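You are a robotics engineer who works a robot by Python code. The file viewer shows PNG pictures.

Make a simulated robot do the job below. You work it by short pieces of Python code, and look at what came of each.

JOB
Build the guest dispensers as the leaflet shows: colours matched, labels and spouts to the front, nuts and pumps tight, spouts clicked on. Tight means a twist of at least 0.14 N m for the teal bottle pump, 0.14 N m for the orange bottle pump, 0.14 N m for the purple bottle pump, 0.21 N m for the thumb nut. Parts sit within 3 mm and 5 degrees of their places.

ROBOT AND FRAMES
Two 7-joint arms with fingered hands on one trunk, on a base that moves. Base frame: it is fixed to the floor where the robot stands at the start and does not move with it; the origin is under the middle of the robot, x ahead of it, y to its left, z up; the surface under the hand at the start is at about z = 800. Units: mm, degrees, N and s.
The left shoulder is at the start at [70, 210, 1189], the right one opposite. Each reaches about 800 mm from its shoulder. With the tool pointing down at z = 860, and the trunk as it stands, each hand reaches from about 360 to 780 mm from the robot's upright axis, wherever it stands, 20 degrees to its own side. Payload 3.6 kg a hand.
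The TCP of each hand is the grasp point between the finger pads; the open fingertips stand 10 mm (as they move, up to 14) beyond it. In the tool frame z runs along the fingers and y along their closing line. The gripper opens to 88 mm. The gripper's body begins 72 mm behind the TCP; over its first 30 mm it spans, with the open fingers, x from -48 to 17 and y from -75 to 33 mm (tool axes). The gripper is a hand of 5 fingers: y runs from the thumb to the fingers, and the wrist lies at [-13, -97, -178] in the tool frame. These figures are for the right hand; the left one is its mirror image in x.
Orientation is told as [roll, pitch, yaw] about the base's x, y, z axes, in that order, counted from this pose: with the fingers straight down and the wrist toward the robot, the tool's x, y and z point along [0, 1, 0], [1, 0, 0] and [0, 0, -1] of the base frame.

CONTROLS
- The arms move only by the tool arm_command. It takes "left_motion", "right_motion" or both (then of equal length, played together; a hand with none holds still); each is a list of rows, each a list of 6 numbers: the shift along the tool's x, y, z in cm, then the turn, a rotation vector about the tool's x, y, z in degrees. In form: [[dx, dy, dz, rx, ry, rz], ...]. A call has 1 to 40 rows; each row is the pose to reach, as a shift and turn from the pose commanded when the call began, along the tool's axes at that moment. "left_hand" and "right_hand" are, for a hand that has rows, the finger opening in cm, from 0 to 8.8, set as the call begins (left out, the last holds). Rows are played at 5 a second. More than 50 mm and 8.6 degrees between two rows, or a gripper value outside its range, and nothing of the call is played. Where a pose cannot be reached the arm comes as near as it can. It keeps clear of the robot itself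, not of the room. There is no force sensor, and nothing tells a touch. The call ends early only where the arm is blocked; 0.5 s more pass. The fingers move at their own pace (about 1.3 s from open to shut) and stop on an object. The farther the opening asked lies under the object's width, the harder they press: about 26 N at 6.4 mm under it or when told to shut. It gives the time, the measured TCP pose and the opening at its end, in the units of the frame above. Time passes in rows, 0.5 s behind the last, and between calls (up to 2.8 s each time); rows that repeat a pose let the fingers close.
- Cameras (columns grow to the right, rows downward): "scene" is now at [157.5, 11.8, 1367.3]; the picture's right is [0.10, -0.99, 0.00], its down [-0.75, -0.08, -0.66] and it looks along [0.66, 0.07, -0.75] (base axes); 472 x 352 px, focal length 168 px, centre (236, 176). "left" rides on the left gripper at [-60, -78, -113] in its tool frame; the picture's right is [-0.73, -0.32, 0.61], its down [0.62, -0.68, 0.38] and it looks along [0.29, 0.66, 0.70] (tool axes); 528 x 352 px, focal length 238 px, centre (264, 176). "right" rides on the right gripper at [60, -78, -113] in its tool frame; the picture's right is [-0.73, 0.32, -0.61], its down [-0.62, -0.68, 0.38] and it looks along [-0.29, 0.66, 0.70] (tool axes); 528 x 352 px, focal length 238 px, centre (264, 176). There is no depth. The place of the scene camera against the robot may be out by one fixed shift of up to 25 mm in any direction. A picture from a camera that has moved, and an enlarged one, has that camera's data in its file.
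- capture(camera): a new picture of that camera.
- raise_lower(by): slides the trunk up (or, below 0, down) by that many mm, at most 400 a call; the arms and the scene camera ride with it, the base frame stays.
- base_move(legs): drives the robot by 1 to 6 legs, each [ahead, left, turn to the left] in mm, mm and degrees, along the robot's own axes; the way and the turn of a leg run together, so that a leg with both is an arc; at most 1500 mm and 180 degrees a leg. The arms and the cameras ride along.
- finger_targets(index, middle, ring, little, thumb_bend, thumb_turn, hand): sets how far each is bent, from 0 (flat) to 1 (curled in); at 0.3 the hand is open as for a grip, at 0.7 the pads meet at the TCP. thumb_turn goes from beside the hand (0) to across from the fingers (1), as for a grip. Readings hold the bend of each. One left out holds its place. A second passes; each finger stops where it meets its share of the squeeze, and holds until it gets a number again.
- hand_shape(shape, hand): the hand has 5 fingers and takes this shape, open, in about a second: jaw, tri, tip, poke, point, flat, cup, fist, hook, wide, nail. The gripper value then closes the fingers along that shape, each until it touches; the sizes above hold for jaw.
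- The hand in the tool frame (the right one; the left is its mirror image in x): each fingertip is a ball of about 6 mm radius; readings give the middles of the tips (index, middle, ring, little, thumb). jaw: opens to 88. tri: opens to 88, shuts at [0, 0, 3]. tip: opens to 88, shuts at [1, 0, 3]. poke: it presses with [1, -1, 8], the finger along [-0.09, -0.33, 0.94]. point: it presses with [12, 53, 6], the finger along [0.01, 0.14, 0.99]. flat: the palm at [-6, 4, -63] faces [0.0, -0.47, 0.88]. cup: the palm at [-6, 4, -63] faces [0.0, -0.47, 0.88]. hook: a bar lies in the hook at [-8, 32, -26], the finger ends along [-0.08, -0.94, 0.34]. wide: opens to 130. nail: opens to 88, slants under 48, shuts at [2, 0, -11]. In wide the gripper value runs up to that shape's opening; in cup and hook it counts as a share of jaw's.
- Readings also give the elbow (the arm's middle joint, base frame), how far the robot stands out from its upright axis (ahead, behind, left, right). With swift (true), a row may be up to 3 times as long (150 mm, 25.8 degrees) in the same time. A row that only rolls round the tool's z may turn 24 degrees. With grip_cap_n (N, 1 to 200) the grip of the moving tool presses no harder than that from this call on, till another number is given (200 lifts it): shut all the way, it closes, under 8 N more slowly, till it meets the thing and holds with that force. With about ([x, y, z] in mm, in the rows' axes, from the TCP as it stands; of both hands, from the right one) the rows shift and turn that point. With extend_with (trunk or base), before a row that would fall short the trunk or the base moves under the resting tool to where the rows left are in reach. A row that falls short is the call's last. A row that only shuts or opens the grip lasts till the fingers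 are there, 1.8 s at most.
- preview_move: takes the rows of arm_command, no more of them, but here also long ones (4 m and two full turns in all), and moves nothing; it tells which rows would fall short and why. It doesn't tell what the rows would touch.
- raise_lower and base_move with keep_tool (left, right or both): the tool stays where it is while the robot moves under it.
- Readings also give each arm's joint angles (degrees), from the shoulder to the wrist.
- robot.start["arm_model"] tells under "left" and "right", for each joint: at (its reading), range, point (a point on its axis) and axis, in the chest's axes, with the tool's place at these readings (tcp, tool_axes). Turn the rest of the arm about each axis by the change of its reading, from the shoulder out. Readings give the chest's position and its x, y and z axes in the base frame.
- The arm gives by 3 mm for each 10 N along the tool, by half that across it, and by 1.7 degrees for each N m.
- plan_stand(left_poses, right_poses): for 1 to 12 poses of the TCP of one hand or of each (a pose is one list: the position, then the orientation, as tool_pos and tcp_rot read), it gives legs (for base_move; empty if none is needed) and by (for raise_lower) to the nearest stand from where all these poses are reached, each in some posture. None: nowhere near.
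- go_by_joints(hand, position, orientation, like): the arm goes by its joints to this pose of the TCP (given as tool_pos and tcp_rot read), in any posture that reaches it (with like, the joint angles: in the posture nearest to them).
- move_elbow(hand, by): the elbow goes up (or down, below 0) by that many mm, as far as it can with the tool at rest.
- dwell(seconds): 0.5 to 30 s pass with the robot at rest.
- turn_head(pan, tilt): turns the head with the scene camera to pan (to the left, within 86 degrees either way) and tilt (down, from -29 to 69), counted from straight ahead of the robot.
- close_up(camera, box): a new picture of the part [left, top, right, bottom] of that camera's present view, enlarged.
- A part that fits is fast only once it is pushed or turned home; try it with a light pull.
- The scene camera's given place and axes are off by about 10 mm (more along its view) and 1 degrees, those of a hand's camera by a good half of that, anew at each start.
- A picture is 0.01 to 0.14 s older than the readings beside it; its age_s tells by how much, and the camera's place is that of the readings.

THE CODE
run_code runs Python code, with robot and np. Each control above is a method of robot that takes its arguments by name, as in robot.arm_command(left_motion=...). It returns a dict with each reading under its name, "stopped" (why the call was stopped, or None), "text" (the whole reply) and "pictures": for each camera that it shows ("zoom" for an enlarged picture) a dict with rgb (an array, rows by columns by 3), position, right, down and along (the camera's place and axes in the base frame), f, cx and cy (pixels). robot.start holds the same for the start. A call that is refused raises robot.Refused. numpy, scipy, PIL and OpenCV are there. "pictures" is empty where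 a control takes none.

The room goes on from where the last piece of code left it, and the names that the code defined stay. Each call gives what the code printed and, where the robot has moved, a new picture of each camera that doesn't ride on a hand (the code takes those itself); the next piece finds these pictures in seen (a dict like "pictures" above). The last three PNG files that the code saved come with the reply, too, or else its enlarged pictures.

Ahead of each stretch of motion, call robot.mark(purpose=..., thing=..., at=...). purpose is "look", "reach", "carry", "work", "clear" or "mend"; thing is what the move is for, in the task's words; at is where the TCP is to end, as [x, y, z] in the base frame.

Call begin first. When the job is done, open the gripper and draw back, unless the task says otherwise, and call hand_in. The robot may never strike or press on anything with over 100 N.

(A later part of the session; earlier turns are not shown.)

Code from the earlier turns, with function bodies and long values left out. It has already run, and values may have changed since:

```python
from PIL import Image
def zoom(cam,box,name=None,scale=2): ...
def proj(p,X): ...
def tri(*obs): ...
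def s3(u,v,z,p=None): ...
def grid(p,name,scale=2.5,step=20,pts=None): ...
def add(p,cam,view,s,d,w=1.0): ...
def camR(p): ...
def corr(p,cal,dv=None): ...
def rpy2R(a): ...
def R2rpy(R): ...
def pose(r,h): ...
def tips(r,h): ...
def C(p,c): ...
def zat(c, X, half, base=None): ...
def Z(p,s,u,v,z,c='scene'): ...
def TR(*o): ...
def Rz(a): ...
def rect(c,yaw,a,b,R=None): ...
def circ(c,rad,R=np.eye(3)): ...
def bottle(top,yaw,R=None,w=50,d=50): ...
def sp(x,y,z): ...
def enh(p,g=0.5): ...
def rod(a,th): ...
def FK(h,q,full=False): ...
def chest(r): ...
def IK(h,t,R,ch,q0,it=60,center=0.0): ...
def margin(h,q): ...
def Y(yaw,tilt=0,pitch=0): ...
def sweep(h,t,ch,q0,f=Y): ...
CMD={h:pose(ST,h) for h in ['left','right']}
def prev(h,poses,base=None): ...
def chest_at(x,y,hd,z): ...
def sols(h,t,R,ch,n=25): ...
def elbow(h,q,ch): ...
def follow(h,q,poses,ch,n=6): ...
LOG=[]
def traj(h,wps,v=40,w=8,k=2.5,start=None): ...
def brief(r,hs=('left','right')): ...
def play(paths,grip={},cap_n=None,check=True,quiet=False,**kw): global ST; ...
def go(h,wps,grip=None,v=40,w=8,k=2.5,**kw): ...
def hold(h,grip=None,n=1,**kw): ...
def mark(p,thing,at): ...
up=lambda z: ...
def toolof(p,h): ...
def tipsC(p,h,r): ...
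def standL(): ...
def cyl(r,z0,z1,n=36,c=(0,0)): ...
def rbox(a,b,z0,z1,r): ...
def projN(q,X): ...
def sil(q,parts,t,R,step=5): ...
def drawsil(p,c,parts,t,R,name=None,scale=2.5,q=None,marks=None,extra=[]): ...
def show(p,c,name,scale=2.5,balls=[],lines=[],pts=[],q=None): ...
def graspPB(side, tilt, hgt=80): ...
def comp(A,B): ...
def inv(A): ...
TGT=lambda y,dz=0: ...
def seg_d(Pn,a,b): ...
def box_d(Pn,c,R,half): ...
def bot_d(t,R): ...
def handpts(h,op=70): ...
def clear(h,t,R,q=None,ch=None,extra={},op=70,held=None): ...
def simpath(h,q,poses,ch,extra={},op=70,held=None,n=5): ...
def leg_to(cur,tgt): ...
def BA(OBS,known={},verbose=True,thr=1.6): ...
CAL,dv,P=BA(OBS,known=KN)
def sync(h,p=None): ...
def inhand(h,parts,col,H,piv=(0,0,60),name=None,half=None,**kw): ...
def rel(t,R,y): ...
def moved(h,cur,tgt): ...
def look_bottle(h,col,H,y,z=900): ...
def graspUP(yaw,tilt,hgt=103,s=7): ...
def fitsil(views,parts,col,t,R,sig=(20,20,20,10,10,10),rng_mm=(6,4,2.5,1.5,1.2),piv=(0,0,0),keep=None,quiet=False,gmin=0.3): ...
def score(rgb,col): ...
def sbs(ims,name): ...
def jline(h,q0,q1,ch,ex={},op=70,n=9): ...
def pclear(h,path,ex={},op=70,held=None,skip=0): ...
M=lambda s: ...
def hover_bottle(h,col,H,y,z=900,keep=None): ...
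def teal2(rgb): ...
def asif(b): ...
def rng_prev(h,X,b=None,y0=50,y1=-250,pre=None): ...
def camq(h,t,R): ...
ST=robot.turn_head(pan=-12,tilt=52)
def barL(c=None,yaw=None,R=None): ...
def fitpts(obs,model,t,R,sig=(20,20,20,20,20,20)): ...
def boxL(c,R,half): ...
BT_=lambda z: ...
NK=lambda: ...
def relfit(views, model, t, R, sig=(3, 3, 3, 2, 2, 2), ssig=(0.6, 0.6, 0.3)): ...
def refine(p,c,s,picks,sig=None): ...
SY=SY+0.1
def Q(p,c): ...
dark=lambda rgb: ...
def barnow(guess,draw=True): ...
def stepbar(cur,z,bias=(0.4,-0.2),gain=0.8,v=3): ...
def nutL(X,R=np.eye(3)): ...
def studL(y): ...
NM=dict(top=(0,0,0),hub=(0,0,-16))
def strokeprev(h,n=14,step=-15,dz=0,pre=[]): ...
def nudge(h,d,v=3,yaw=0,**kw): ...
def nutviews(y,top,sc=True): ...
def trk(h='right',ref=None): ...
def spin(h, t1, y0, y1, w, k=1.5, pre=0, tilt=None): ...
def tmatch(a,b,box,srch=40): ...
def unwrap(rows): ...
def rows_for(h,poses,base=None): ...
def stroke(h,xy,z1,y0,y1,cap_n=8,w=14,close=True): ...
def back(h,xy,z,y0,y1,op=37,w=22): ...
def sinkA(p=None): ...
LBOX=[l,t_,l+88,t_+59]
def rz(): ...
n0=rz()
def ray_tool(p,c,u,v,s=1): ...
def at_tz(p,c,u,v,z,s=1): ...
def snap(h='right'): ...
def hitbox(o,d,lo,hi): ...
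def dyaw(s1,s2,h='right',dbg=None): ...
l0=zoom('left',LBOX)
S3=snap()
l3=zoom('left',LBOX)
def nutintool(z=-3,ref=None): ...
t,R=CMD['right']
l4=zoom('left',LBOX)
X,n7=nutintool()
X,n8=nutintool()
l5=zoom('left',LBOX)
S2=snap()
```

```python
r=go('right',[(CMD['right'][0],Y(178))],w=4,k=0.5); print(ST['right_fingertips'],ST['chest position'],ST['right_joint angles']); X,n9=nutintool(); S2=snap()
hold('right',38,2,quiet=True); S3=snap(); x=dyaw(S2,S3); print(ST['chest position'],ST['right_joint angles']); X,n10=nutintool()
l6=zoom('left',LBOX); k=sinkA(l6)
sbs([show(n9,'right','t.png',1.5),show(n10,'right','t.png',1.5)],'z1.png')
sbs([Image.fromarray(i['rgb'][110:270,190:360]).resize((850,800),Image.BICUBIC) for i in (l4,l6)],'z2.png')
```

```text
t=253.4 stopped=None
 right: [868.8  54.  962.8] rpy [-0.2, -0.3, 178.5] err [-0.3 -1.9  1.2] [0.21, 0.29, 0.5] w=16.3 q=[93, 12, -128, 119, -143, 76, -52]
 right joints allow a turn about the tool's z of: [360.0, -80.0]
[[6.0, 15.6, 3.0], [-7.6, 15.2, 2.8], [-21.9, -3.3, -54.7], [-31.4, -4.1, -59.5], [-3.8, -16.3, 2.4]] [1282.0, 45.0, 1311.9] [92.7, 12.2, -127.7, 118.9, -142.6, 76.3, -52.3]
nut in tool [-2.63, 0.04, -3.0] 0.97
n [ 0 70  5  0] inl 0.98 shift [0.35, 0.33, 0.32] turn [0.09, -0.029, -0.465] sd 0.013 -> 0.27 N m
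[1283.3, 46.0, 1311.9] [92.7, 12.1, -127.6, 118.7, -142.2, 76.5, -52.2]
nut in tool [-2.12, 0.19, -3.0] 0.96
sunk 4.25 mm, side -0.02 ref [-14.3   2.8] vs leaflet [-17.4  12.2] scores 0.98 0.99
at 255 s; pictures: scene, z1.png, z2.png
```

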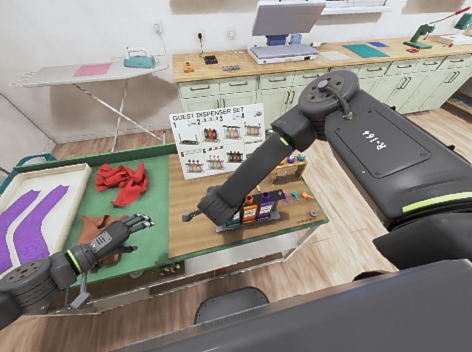

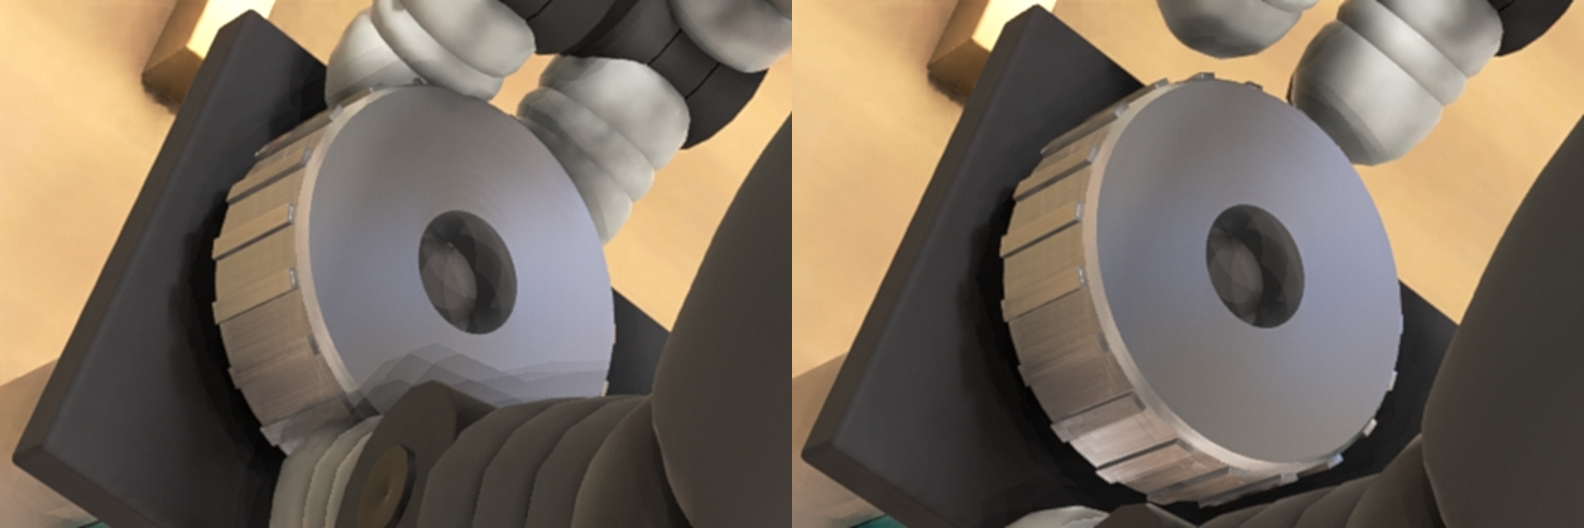

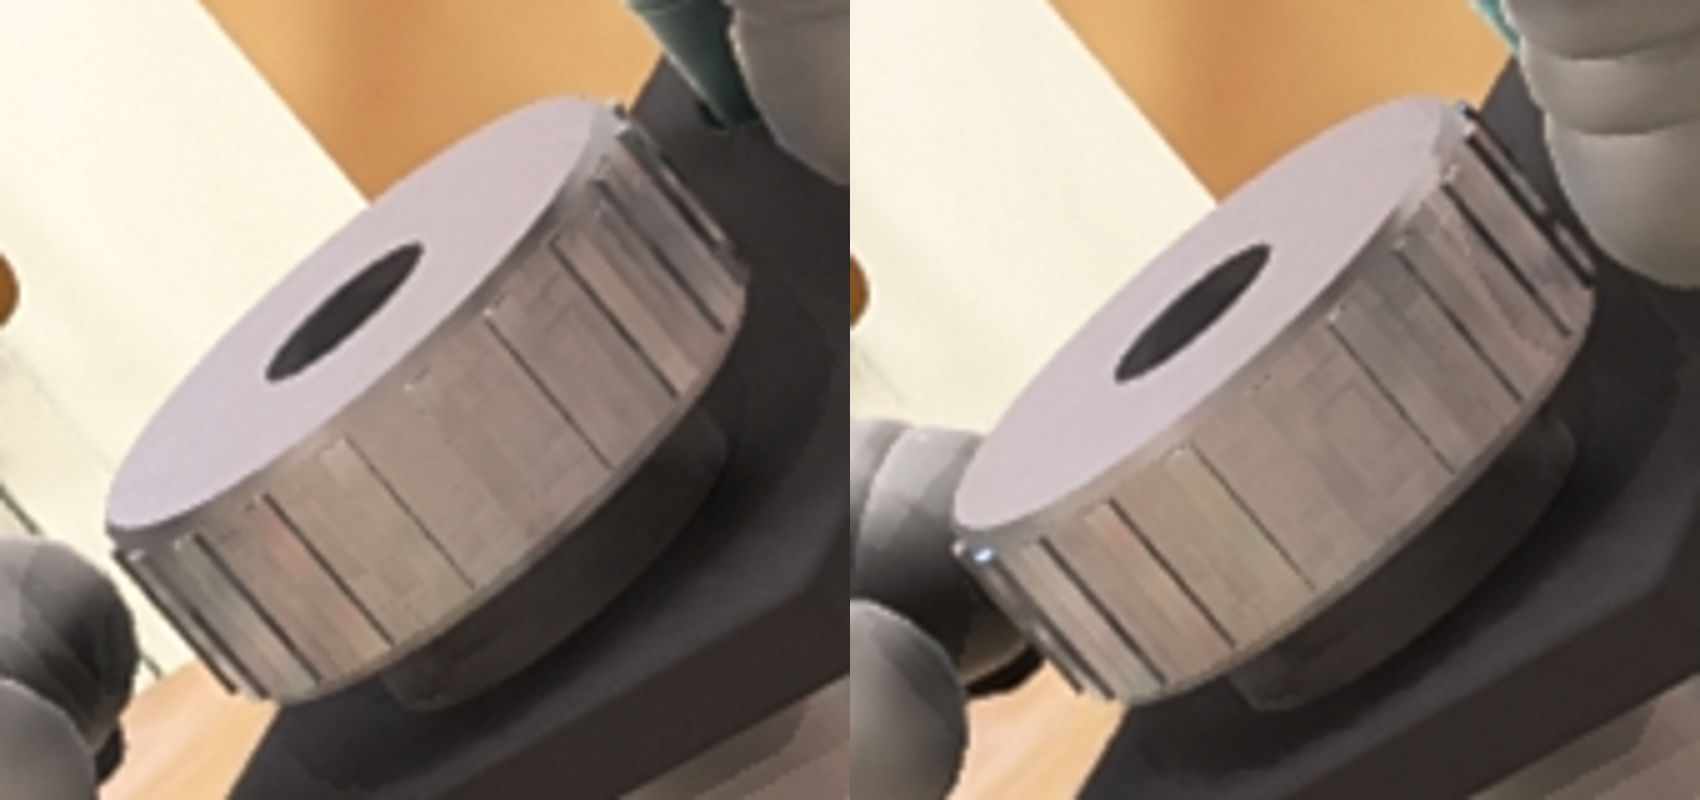

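```python
s_=zat('scene',P['nB'],24); show(s_,'scene','z1.png',lines=nutL(P['nB'])); print(P['nB'])
t,R=CMD['right']; nB=np.array(P['nB'],float); RS=sp(0,118,0)
W1=[(t+up(28),R,12),(np.array([905,330,995.]),Y(185),45),(np.array([nB[0],nB[1],900]),Y(185),40),(np.array([nB[0],nB[1],862]),Y(185),20)]
pa=traj('right',W1); print(len(pa),prev('right',pa)[:80])
for y0,y1 in ((240,-60),(220,-80),(200,-100),(255,-45)):
    ps=[(w[0],w[1]) for w in W1]+[(np.r_[nB[:2],826.5],Y(185)),(np.r_[nB[:2],990],Y(200)),(RS+up(990),Y(y0)),(RS+up(967),Y(y0))]+[(RS+up(967),Y(a)) for a in np.linspace(y0,y1,16)[1:]]+[(RS+up(967),Y(a)) for a in np.linspace(y1,y0,13)[1:]]
    print(y0,y1,prev('right',ps)[:260].replace('\n',' | '))
```

```text
[913.9 449.6 827.9]
17 right hand would fall short: row 14, 15, 16, 17 (row 14: joint 3, 5 at its end (
240 -60 right hand would fall short: row 3, 4, 5, 10, 11, 13, 14, 15, 16, 17, 18, 19, 20, 21, 22, 23, 24, 25, 26, 27, 28, 29, 30, 31, 32, 33, 34 (row 3: joint 3, 5 at its end (1 is at the shoulder); short by 30.0 mm and 0.0 degrees; another posture of the arm reaches 
220 -80 right hand would fall short: row 3, 4, 5, 10, 12, 13, 14, 15, 16, 17, 18, 19, 20, 21, 22, 23, 24, 25, 26, 27, 28, 29, 30, 31, 32, 33, 34, 35 (row 3: joint 3, 5 at its end (1 is at the shoulder); short by 30.0 mm and 0.0 degrees; another posture of the arm reac
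200 -100 right hand would fall short: row 3, 4, 5 (row 3: joint 3, 5 at its end (1 is at the shoulder); short by 30.0 mm and 0.0 degrees; another posture of the arm reaches the last pose; with extend_with the robot looks for a place from which the rows are in reach) | ri
255 -45 right hand would fall short: row 3, 4, 5, 11, 12, 14, 15, 16, 17, 18, 19, 20, 21, 22, 23, 24, 25, 26, 27, 28, 29, 30, 31, 32, 33 (row 3: joint 3, 5 at its end (1 is at the shoulder); short by 30.0 mm and 0.0 degrees; another posture of the arm reaches the last
at 255 s; pictures: scene, z1.png
```

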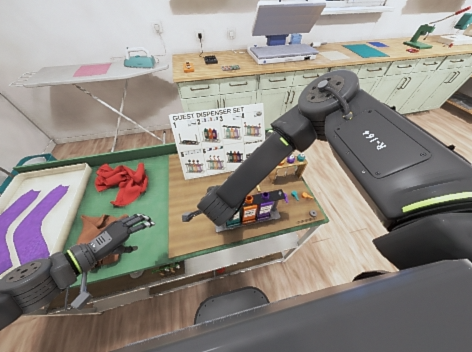

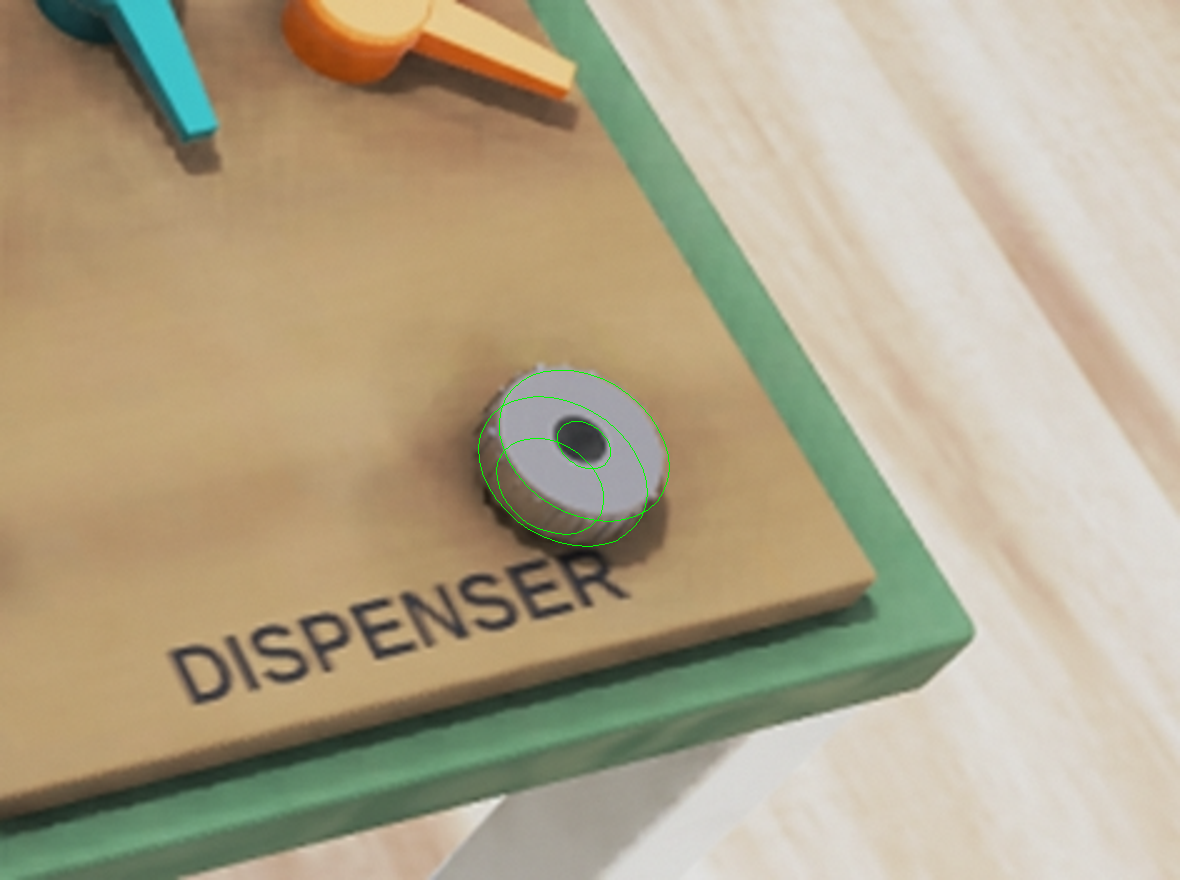

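```python
import re
def short(tx): 
    m=re.search(r'would fall short: row ([\d, ]+)\((.*?);',tx); return 'ok' if 'every row is in reach' in tx else (m.group(1)[:40]+m.group(2)[:50] if m else tx[:120])
t,R=CMD['right']
for yp in (200,185,170,155,140,120,100):
    W1=[(t+up(28),R,12),(np.array([905,330,995.]),Y((178+yp*2)/3),45),(np.array([nB[0],nB[1],900]),Y(yp),40),(np.array([nB[0],nB[1],826.5]),Y(yp),20)]
    pa=traj('right',W1); out=[short(prev('right',pa))]
    for y0,y1 in ((240,-60),(220,-80),(200,-100)):
        ps=[pa[i] for i in range(1,len(pa),2)]+[pa[-1],(np.r_[nB[:2],920],Y(yp)),(np.array([890,370,995.]),Y((yp+y0)/2)),(RS+up(990),Y(y0)),(RS+up(967),Y(y0))]; n=len(ps)
        ps+=[(RS+up(967),Y(a)) for a in np.linspace(y0,y1,11)[1:]]+[(RS+up(967),Y(a)) for a in np.linspace(y1,y0,9)[1:]]
        out.append(short(prev('right',ps))[:30])
    print(yp,len(pa),n,out)
```

```text
200 19 14 ['ok', '16, 17, 18, 19, 20, 21, 22, 23', 'ok', 'ok']
185 19 14 ['14, 15, 16, 17 row 14: joint 3, 5 at its end (1 is at the shoulde', '7, 13, 16, 18, 19, 20, 21, 22,', '7, 15, 16, 17, 18, 19, 20, 21,', '7, 15, 16, 17, 18, 19, 20, 21,']
170 19 14 ['12 row 12: joint 5 at its end (1 is at the shoulder)', '16, 18, 19, 20, 21, 22, 23, 24', '15, 16, 17, 18, 19, 20, 21, 22', 'ok']
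155 19 14 ['12, 14, 15, 16, 17, 18, 19 row 12: joint 3, 5 at its end (1 is at the shoulde', '6, 7, 8, 9, 10, 11, 16, 18, 19', '6, 7, 8, 9, 10, 11 row 6: join', '6, 7, 8, 9, 10, 11 row 6: join']
140 19 14 ['14, 15, 16, 17, 18, 19 row 14: joint 5 at its end (1 is at the shoulder)', '7, 8, 9, 10, 11, 12, 13, 14, 1', '7, 8, 9, 10, 11, 12 row 7: joi', '7, 8, 9, 10, 11 row 7: joint 3']
120 19 14 ['ok', '13, 14, 15, 32 row 13: joint 3', 'ok', 'ok']
100 19 14 ['10, 11, 12, 13 row 10: joint 3, 6 at its end (1 is at the shoulde', '5, 6, 13, 14, 15, 32 row 5: jo', '5, 6 row 5: joint 3, 6 at its ', '5, 6 row 5: joint 3, 6 at its ']
at 255 s; pictures: scene
```

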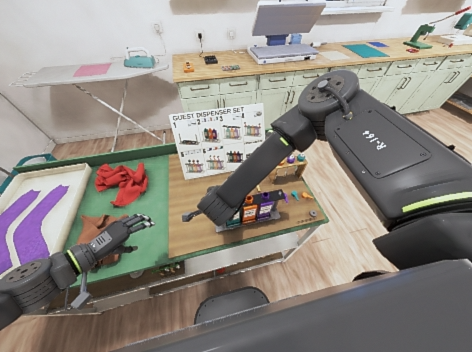

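```python
mark('clear','thumb nut',t+up(28)); mark('reach','thumb nut',[nB[0],nB[1],826.5])
W1=[(t+up(28),R,12),(np.array([905,330,995.]),Y(193),45),(np.array([nB[0],nB[1],900]),Y(200),40),(np.array([nB[0],nB[1],858]),Y(200),20)]
r=go('right',W1,grip=44); tm=trk()
a=zat('right',nB,50); show(a,'right','z1.png',lines=nutL(nB))
```

```text
t=259.9 stopped=None
 right: [915.3 447.2 859.7] rpy [-0.1, 0.3, -160.0] err [ 1.4 -2.4  1.7] [0.2, -0.25, 0.0] w=42.9 q=[37, 84, -90, 103, -165, 8, -120]
 right joints allow a turn about the tool's z of: [0.0, 0.0]
yaw 200.0 actual [914.1 447.4 860.4] cmd [913.9 449.6 858. ] err [ 0.2 -2.1  2.4] w 42.9 chest [1284.0, 47.9, 1312.1] [-0.0012, 0.0003]
at 260 s; pictures: scene, z1.png
```

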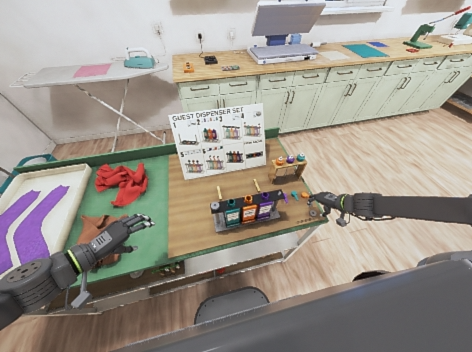

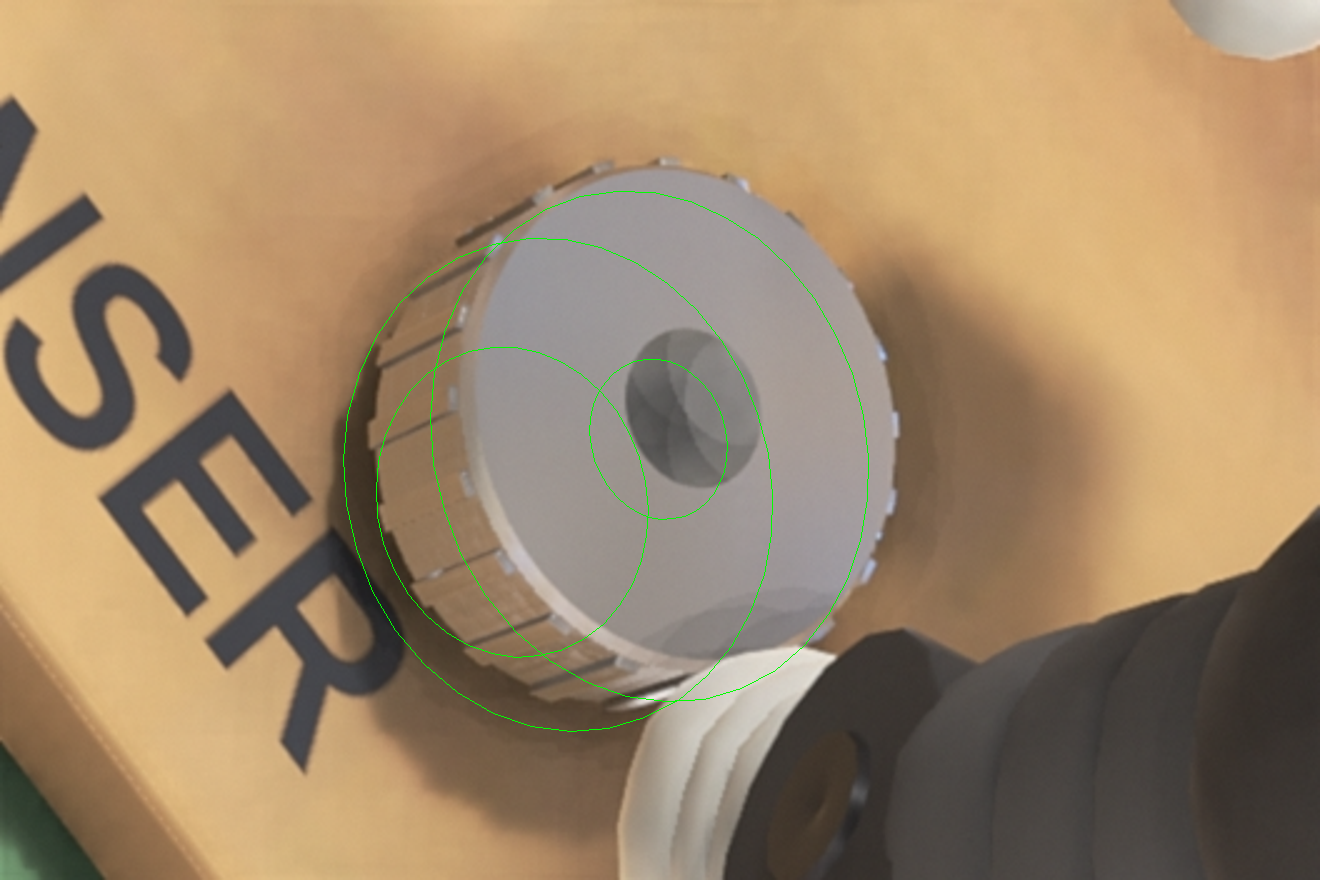

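```python
for z in (30,31.5,33): print(at_tz(a,'right',693,408,z,2.5))
print(toolof(a,'right')[0], Z(a,2.5,693,408,827.9,'right'))
s_=zat('scene',nB+up(15),24); show(s_,'scene','z1.png',lines=nutL(nB),balls=[(x,6) for x in tips(ST,'right')[[0,1,4]]])
t,R=CMD['right']; print(short(prev('right',[(t-up(10*i),R) for i in (1,2,3,3.4)])))
```

```text
[-1.1 -0.6 30. ]
[-1.7  0.3 31.5]
[-2.3  1.1 33. ]
[913.  447.7 861.1] [911.  449.5 827.9]
ok
at 260 s; pictures: scene, z1.png
```

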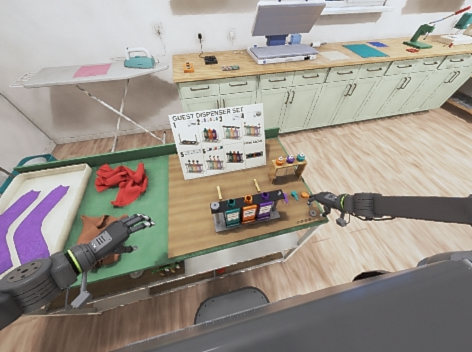

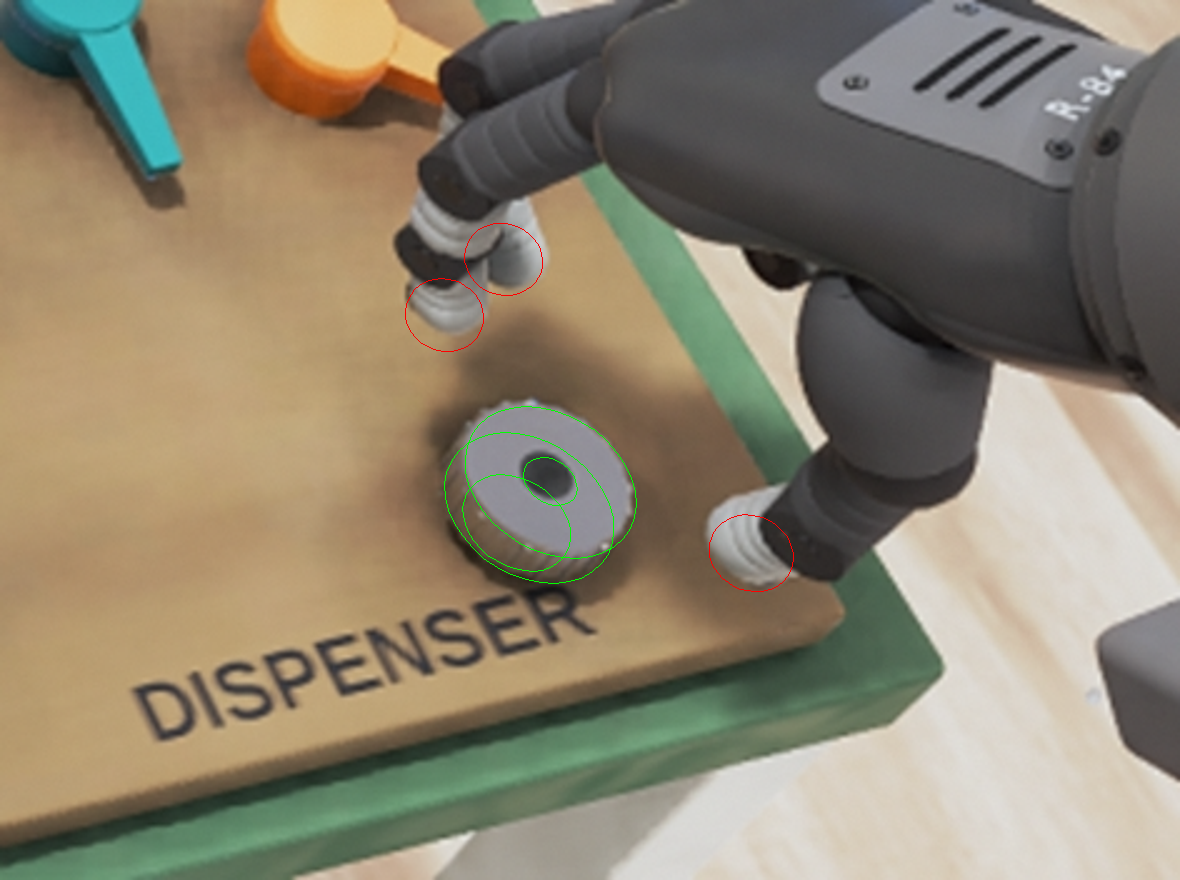

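```python
t,R=CMD['right']; g=t+R@[-1.9,0.6,34.2]
r=go('right',[(g+up(10),R,14),(g,R,7)],k=1.5,quiet=True); X,_=nutintool(-2)
hold('right',0,1,cap_n=8,quiet=True); print(ST['right_fingertips'],ST['right_gripper_width'])
mark('carry','thumb nut',RS+up(969))
r=go('right',[(g+up(16),R,8)],k=1); X,nb=nutintool(-2); show(nb,'right','z1.png')
```

```text
nut in tool [0.84, -3.46, -2.0] 0.53
[[7.8, 14.5, 4.3], [-7.6, 15.0, 2.9], [-21.6, -5.9, -46.8], [-30.6, -7.2, -51.9], [-1.3, -20.3, 2.7]] 18.3
t=263.9 stopped=None
 right: [913.7 449.3 841.9] rpy [-0.2, 0.2, -160.0] err [ 1.  -1.8  2.1] [0.26, -0.12, 0.0] w=19.0 q=[19, 82, -71, 100, -157, 7, -131]
 right joints allow a turn about the tool's z of: [0.0, 0.0]
nut in tool [-0.51, -1.68, -2.0] 0.74
at 264 s; pictures: scene, z1.png
```

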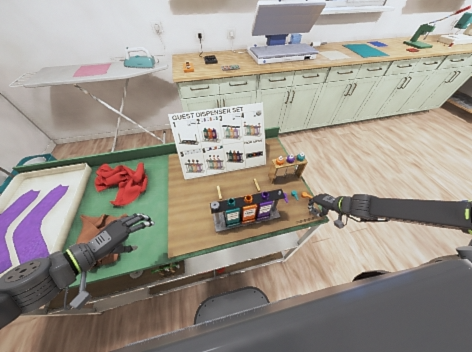

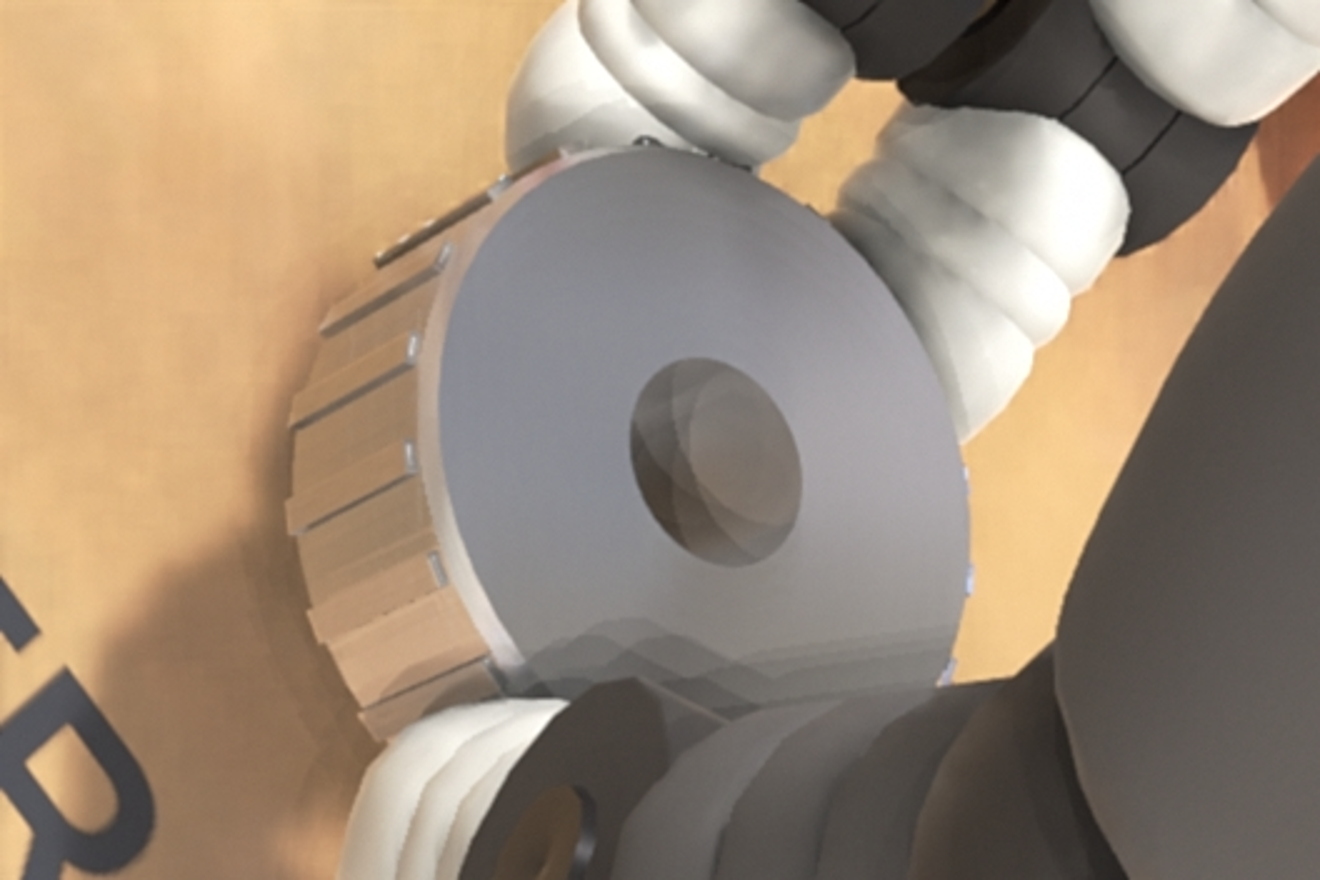

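```python
T=toolof(nb,'right'); Xn=at_tz(nb,'right',716,462,-2,2.5); print(Xn)
show(nb,'right','z1.png',lines=nutL(T[0]+T[1]@Xn,T[1]@np.diag([1,-1,-1])))
L=standL()+barL(sp(0,0,949.3),SY)+NK()+nutL(sp(0,-118,965.9))
sA=zat('scene',sp(0,0,900),48); show(sA,'scene','z2.png',lines=L)
lA=zat('left',sp(0,60,955),50); show(lA,'left','z3.png',lines=L)
```

```text
[-0.5 -1.6 -2. ]
at 264 s; pictures: z1.png, z2.png, z3.png
```

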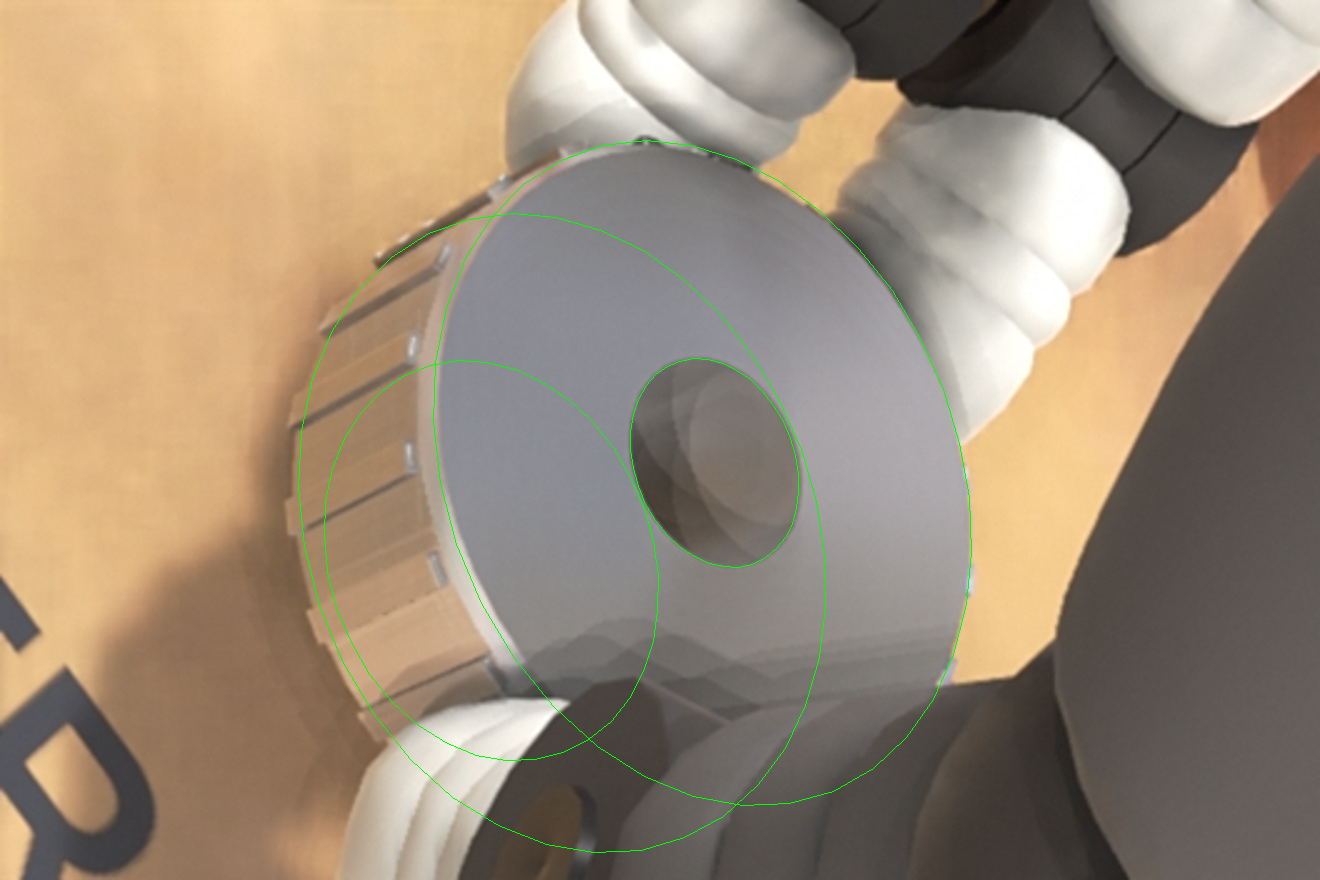

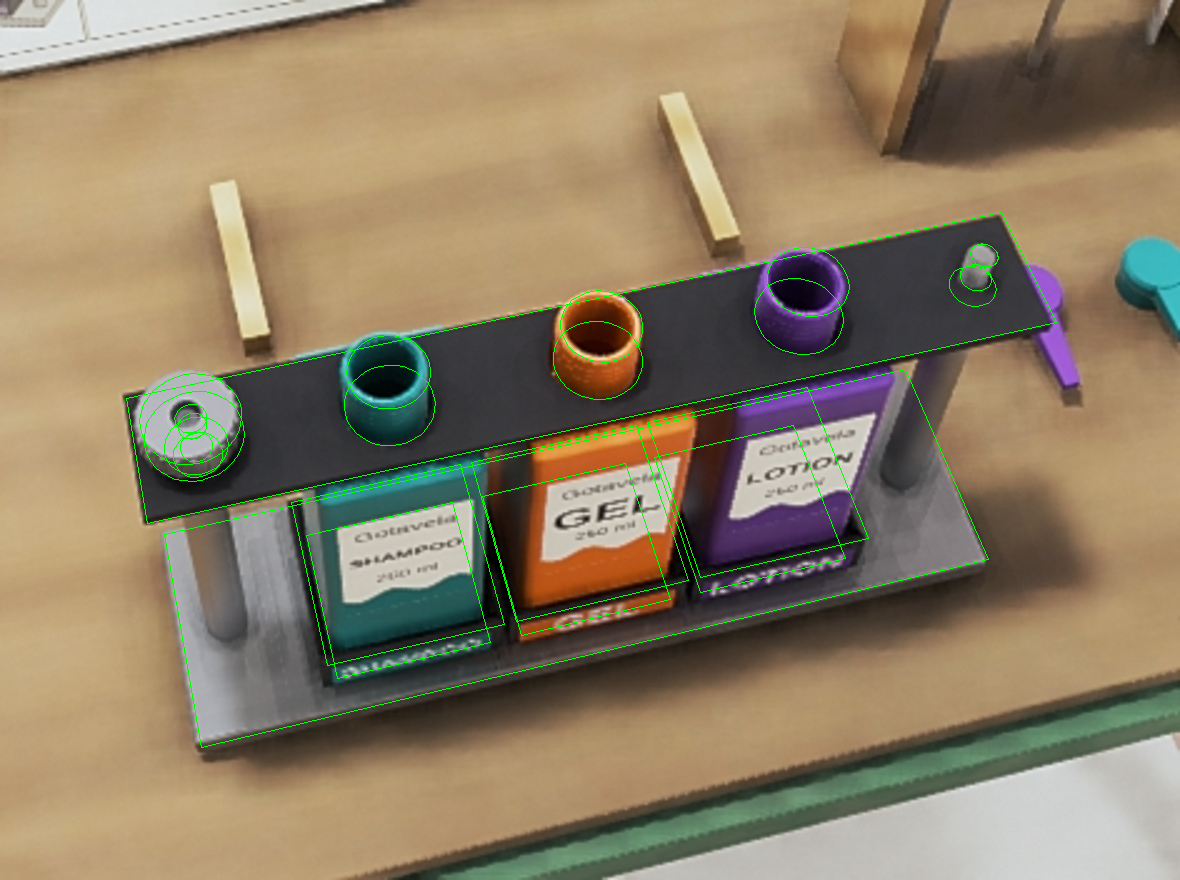

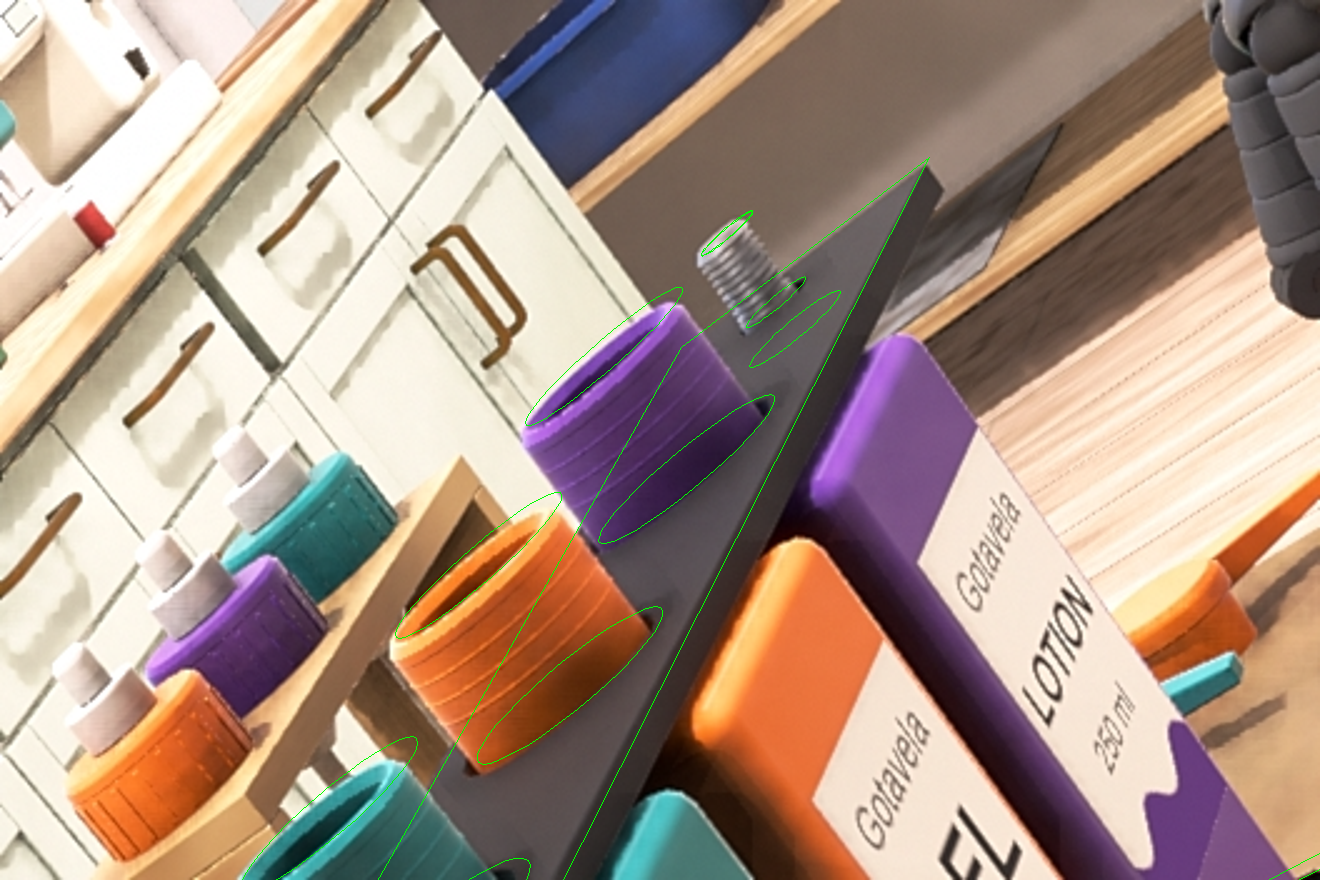

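```python
t,R=CMD['right']; R1=Y(212); g=RS+[-0.5,0,980.5]-R1@[Xn[0],Xn[1],0]+[0,1.5,-1.5]
W=[(t+up(70),R,30),(np.array([895,380,990.]),Y(205),40),(g+up(12),R1,30),(g,R1,8)]
pa=traj('right',W); print(short(prev('right',pa+[(g-up(13),R1)]+[(g-up(13),Y(a)) for a in np.linspace(212,-88,11)[1:]])))
r=play({'right':pa}); trk()
def nutviewsB(top):
    X=sp(0,118,top); L=nutL(X)+studL(118)+barL(sp(0,0,949.3),SY)
    a=zat('right',X-up(12),60); b=zat('left',sp(0,118,965),44); c=zat('scene',sp(0,118,965),20)
    show(a,'right','z1.png',lines=L);show(b,'left','z2.png',lines=L);show(c,'scene','z3.png',lines=L); return a,b,c
w0=nutviewsB(982.5)
```

```text
ok
t=267.0 stopped=None
 right: [860.7 289.2 981.7] rpy [-0.2, -0.3, -147.9] err [-0.2 -3.7  2.7] [0.01, 0.36, 0.1] w=17.4 q=[36, 76, -61, 125, -130, 42, -154]
 right joints allow a turn about the tool's z of: [50.0, -10.0]
yaw 212.1 actual [860.8 289.5 982.2] cmd [860.9 292.9 979. ] err [-0.1 -3.4  3.2] w 17.4 chest [1283.1, 48.6, 1309.9] [-0.0014, 0.0]
at 267 s; pictures: scene, z1.png, z2.png, z3.png
```

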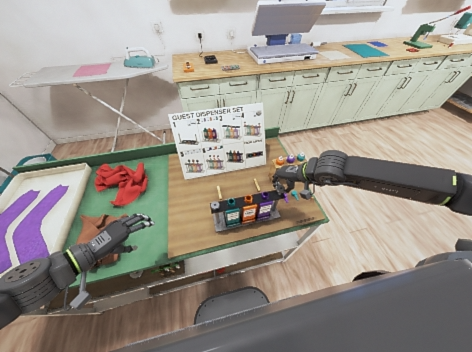

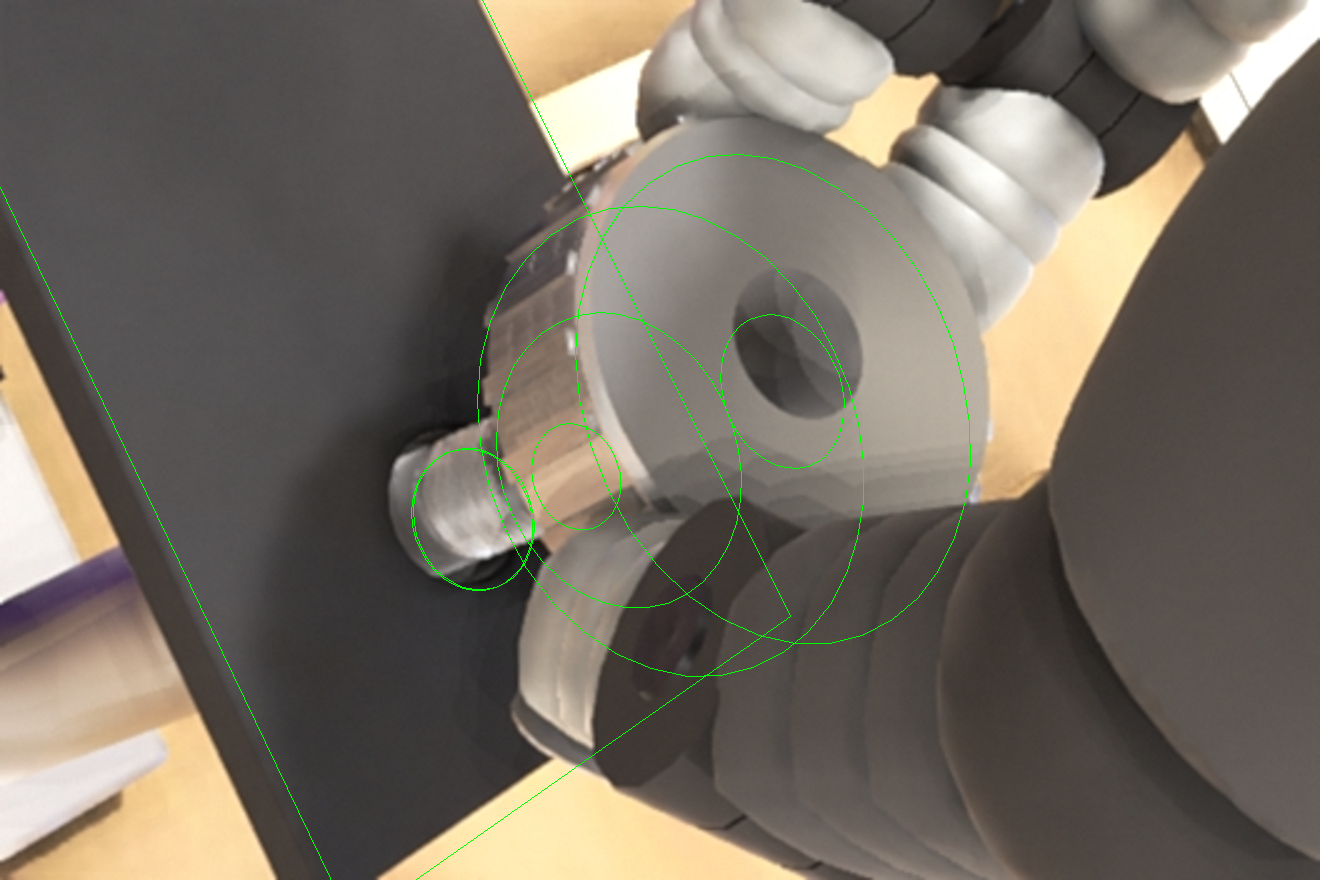

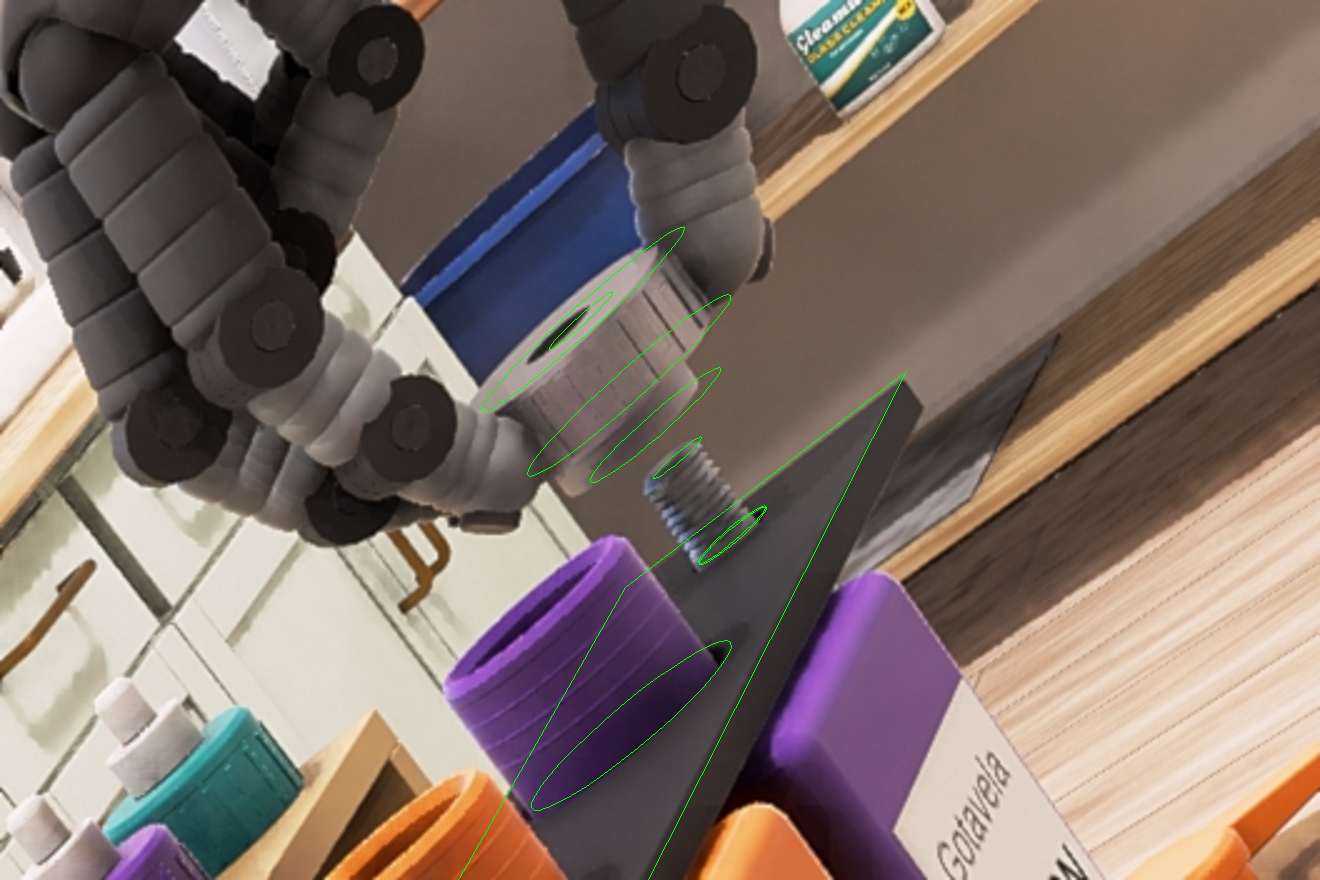

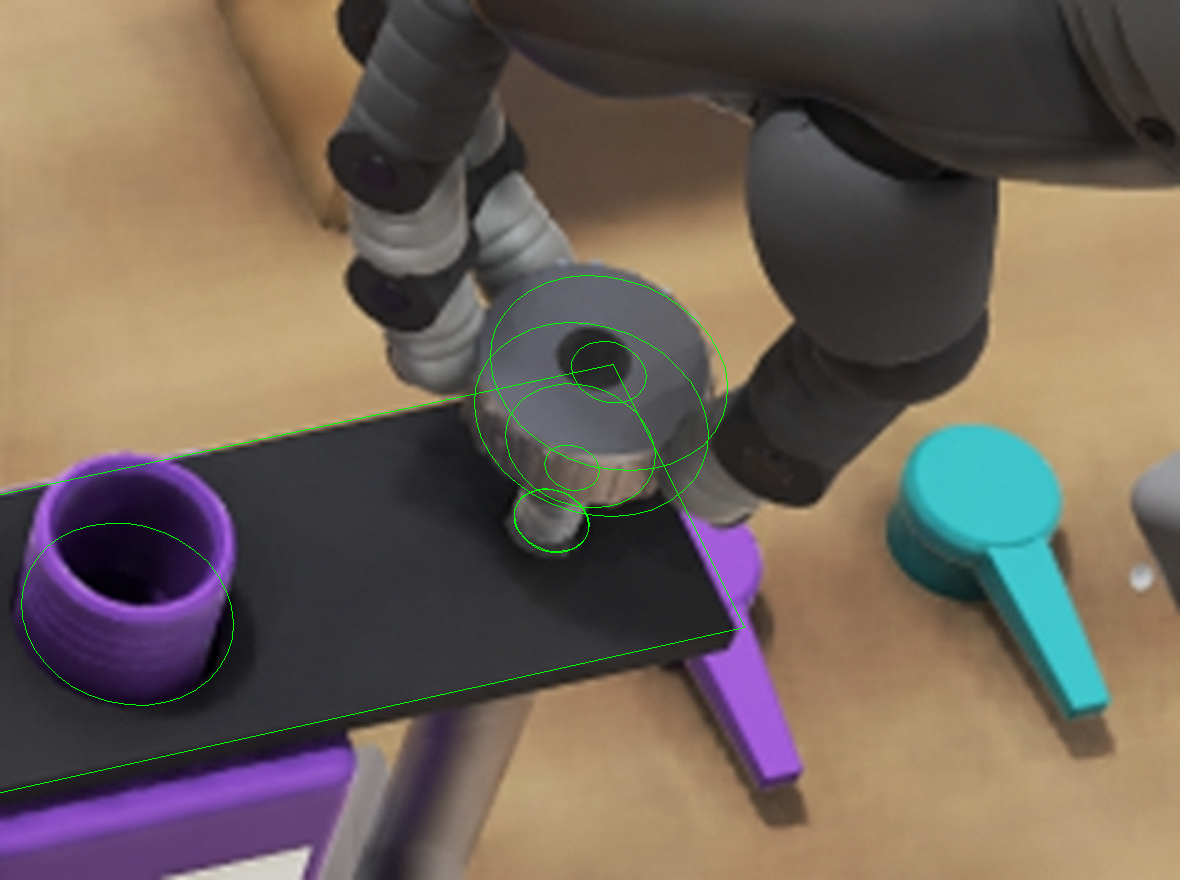

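```python
O=relfit([(w0[0],'right',2.5,{'top':(798,343)},{'sR':(455,502)},0.6),(w0[1],'left',2.5,{'top':(558,336),'hub':(634,440)},{'PR':(672,463),'sR':(728,543)},1),(w0[2],'scene',2.5,{'top':(595,358)},{'sR':(545,522)},0.6)],NM,sp(-1,116,983),np.eye(3),sig=(3,3,3,1,1,1),ssig=(1,1,.3))
```

```text
max res 0.9 stand shift [0.19, -0.88, -0.03] | obj in stand [-2.13, 117.6, 983.2] [0.1, -0.55, -1.62] sd [0.56, 0.51, 0.21, 0.95, 0.72, 1.0]
at 267 s; pictures: none, as the robot has not moved
```

```python
r=nudge('right',[2.0,0.4,-4.4],v=3); trk(); w1=nutviewsB(978.8)
```

```text
t=268.3 stopped=None
 right: [862.9 290.9 976.4] rpy [-0.2, -0.3, -147.9] err [-0.  -2.4  1.8] [0.01, 0.36, 0.1] w=17.4 q=[35, 76, -62, 125, -131, 42, -154]
 right joints allow a turn about the tool's z of: [50.0, -10.0]
yaw 212.1 actual [862.7 290.5 976.4] cmd [862.9 293.3 974.6] err [-0.2 -2.9  1.8] w 17.4 chest [1283.1, 48.6, 1309.9] [-0.0014, -0.0001]
at 268 s; pictures: scene, z1.png, z2.png, z3.png
```

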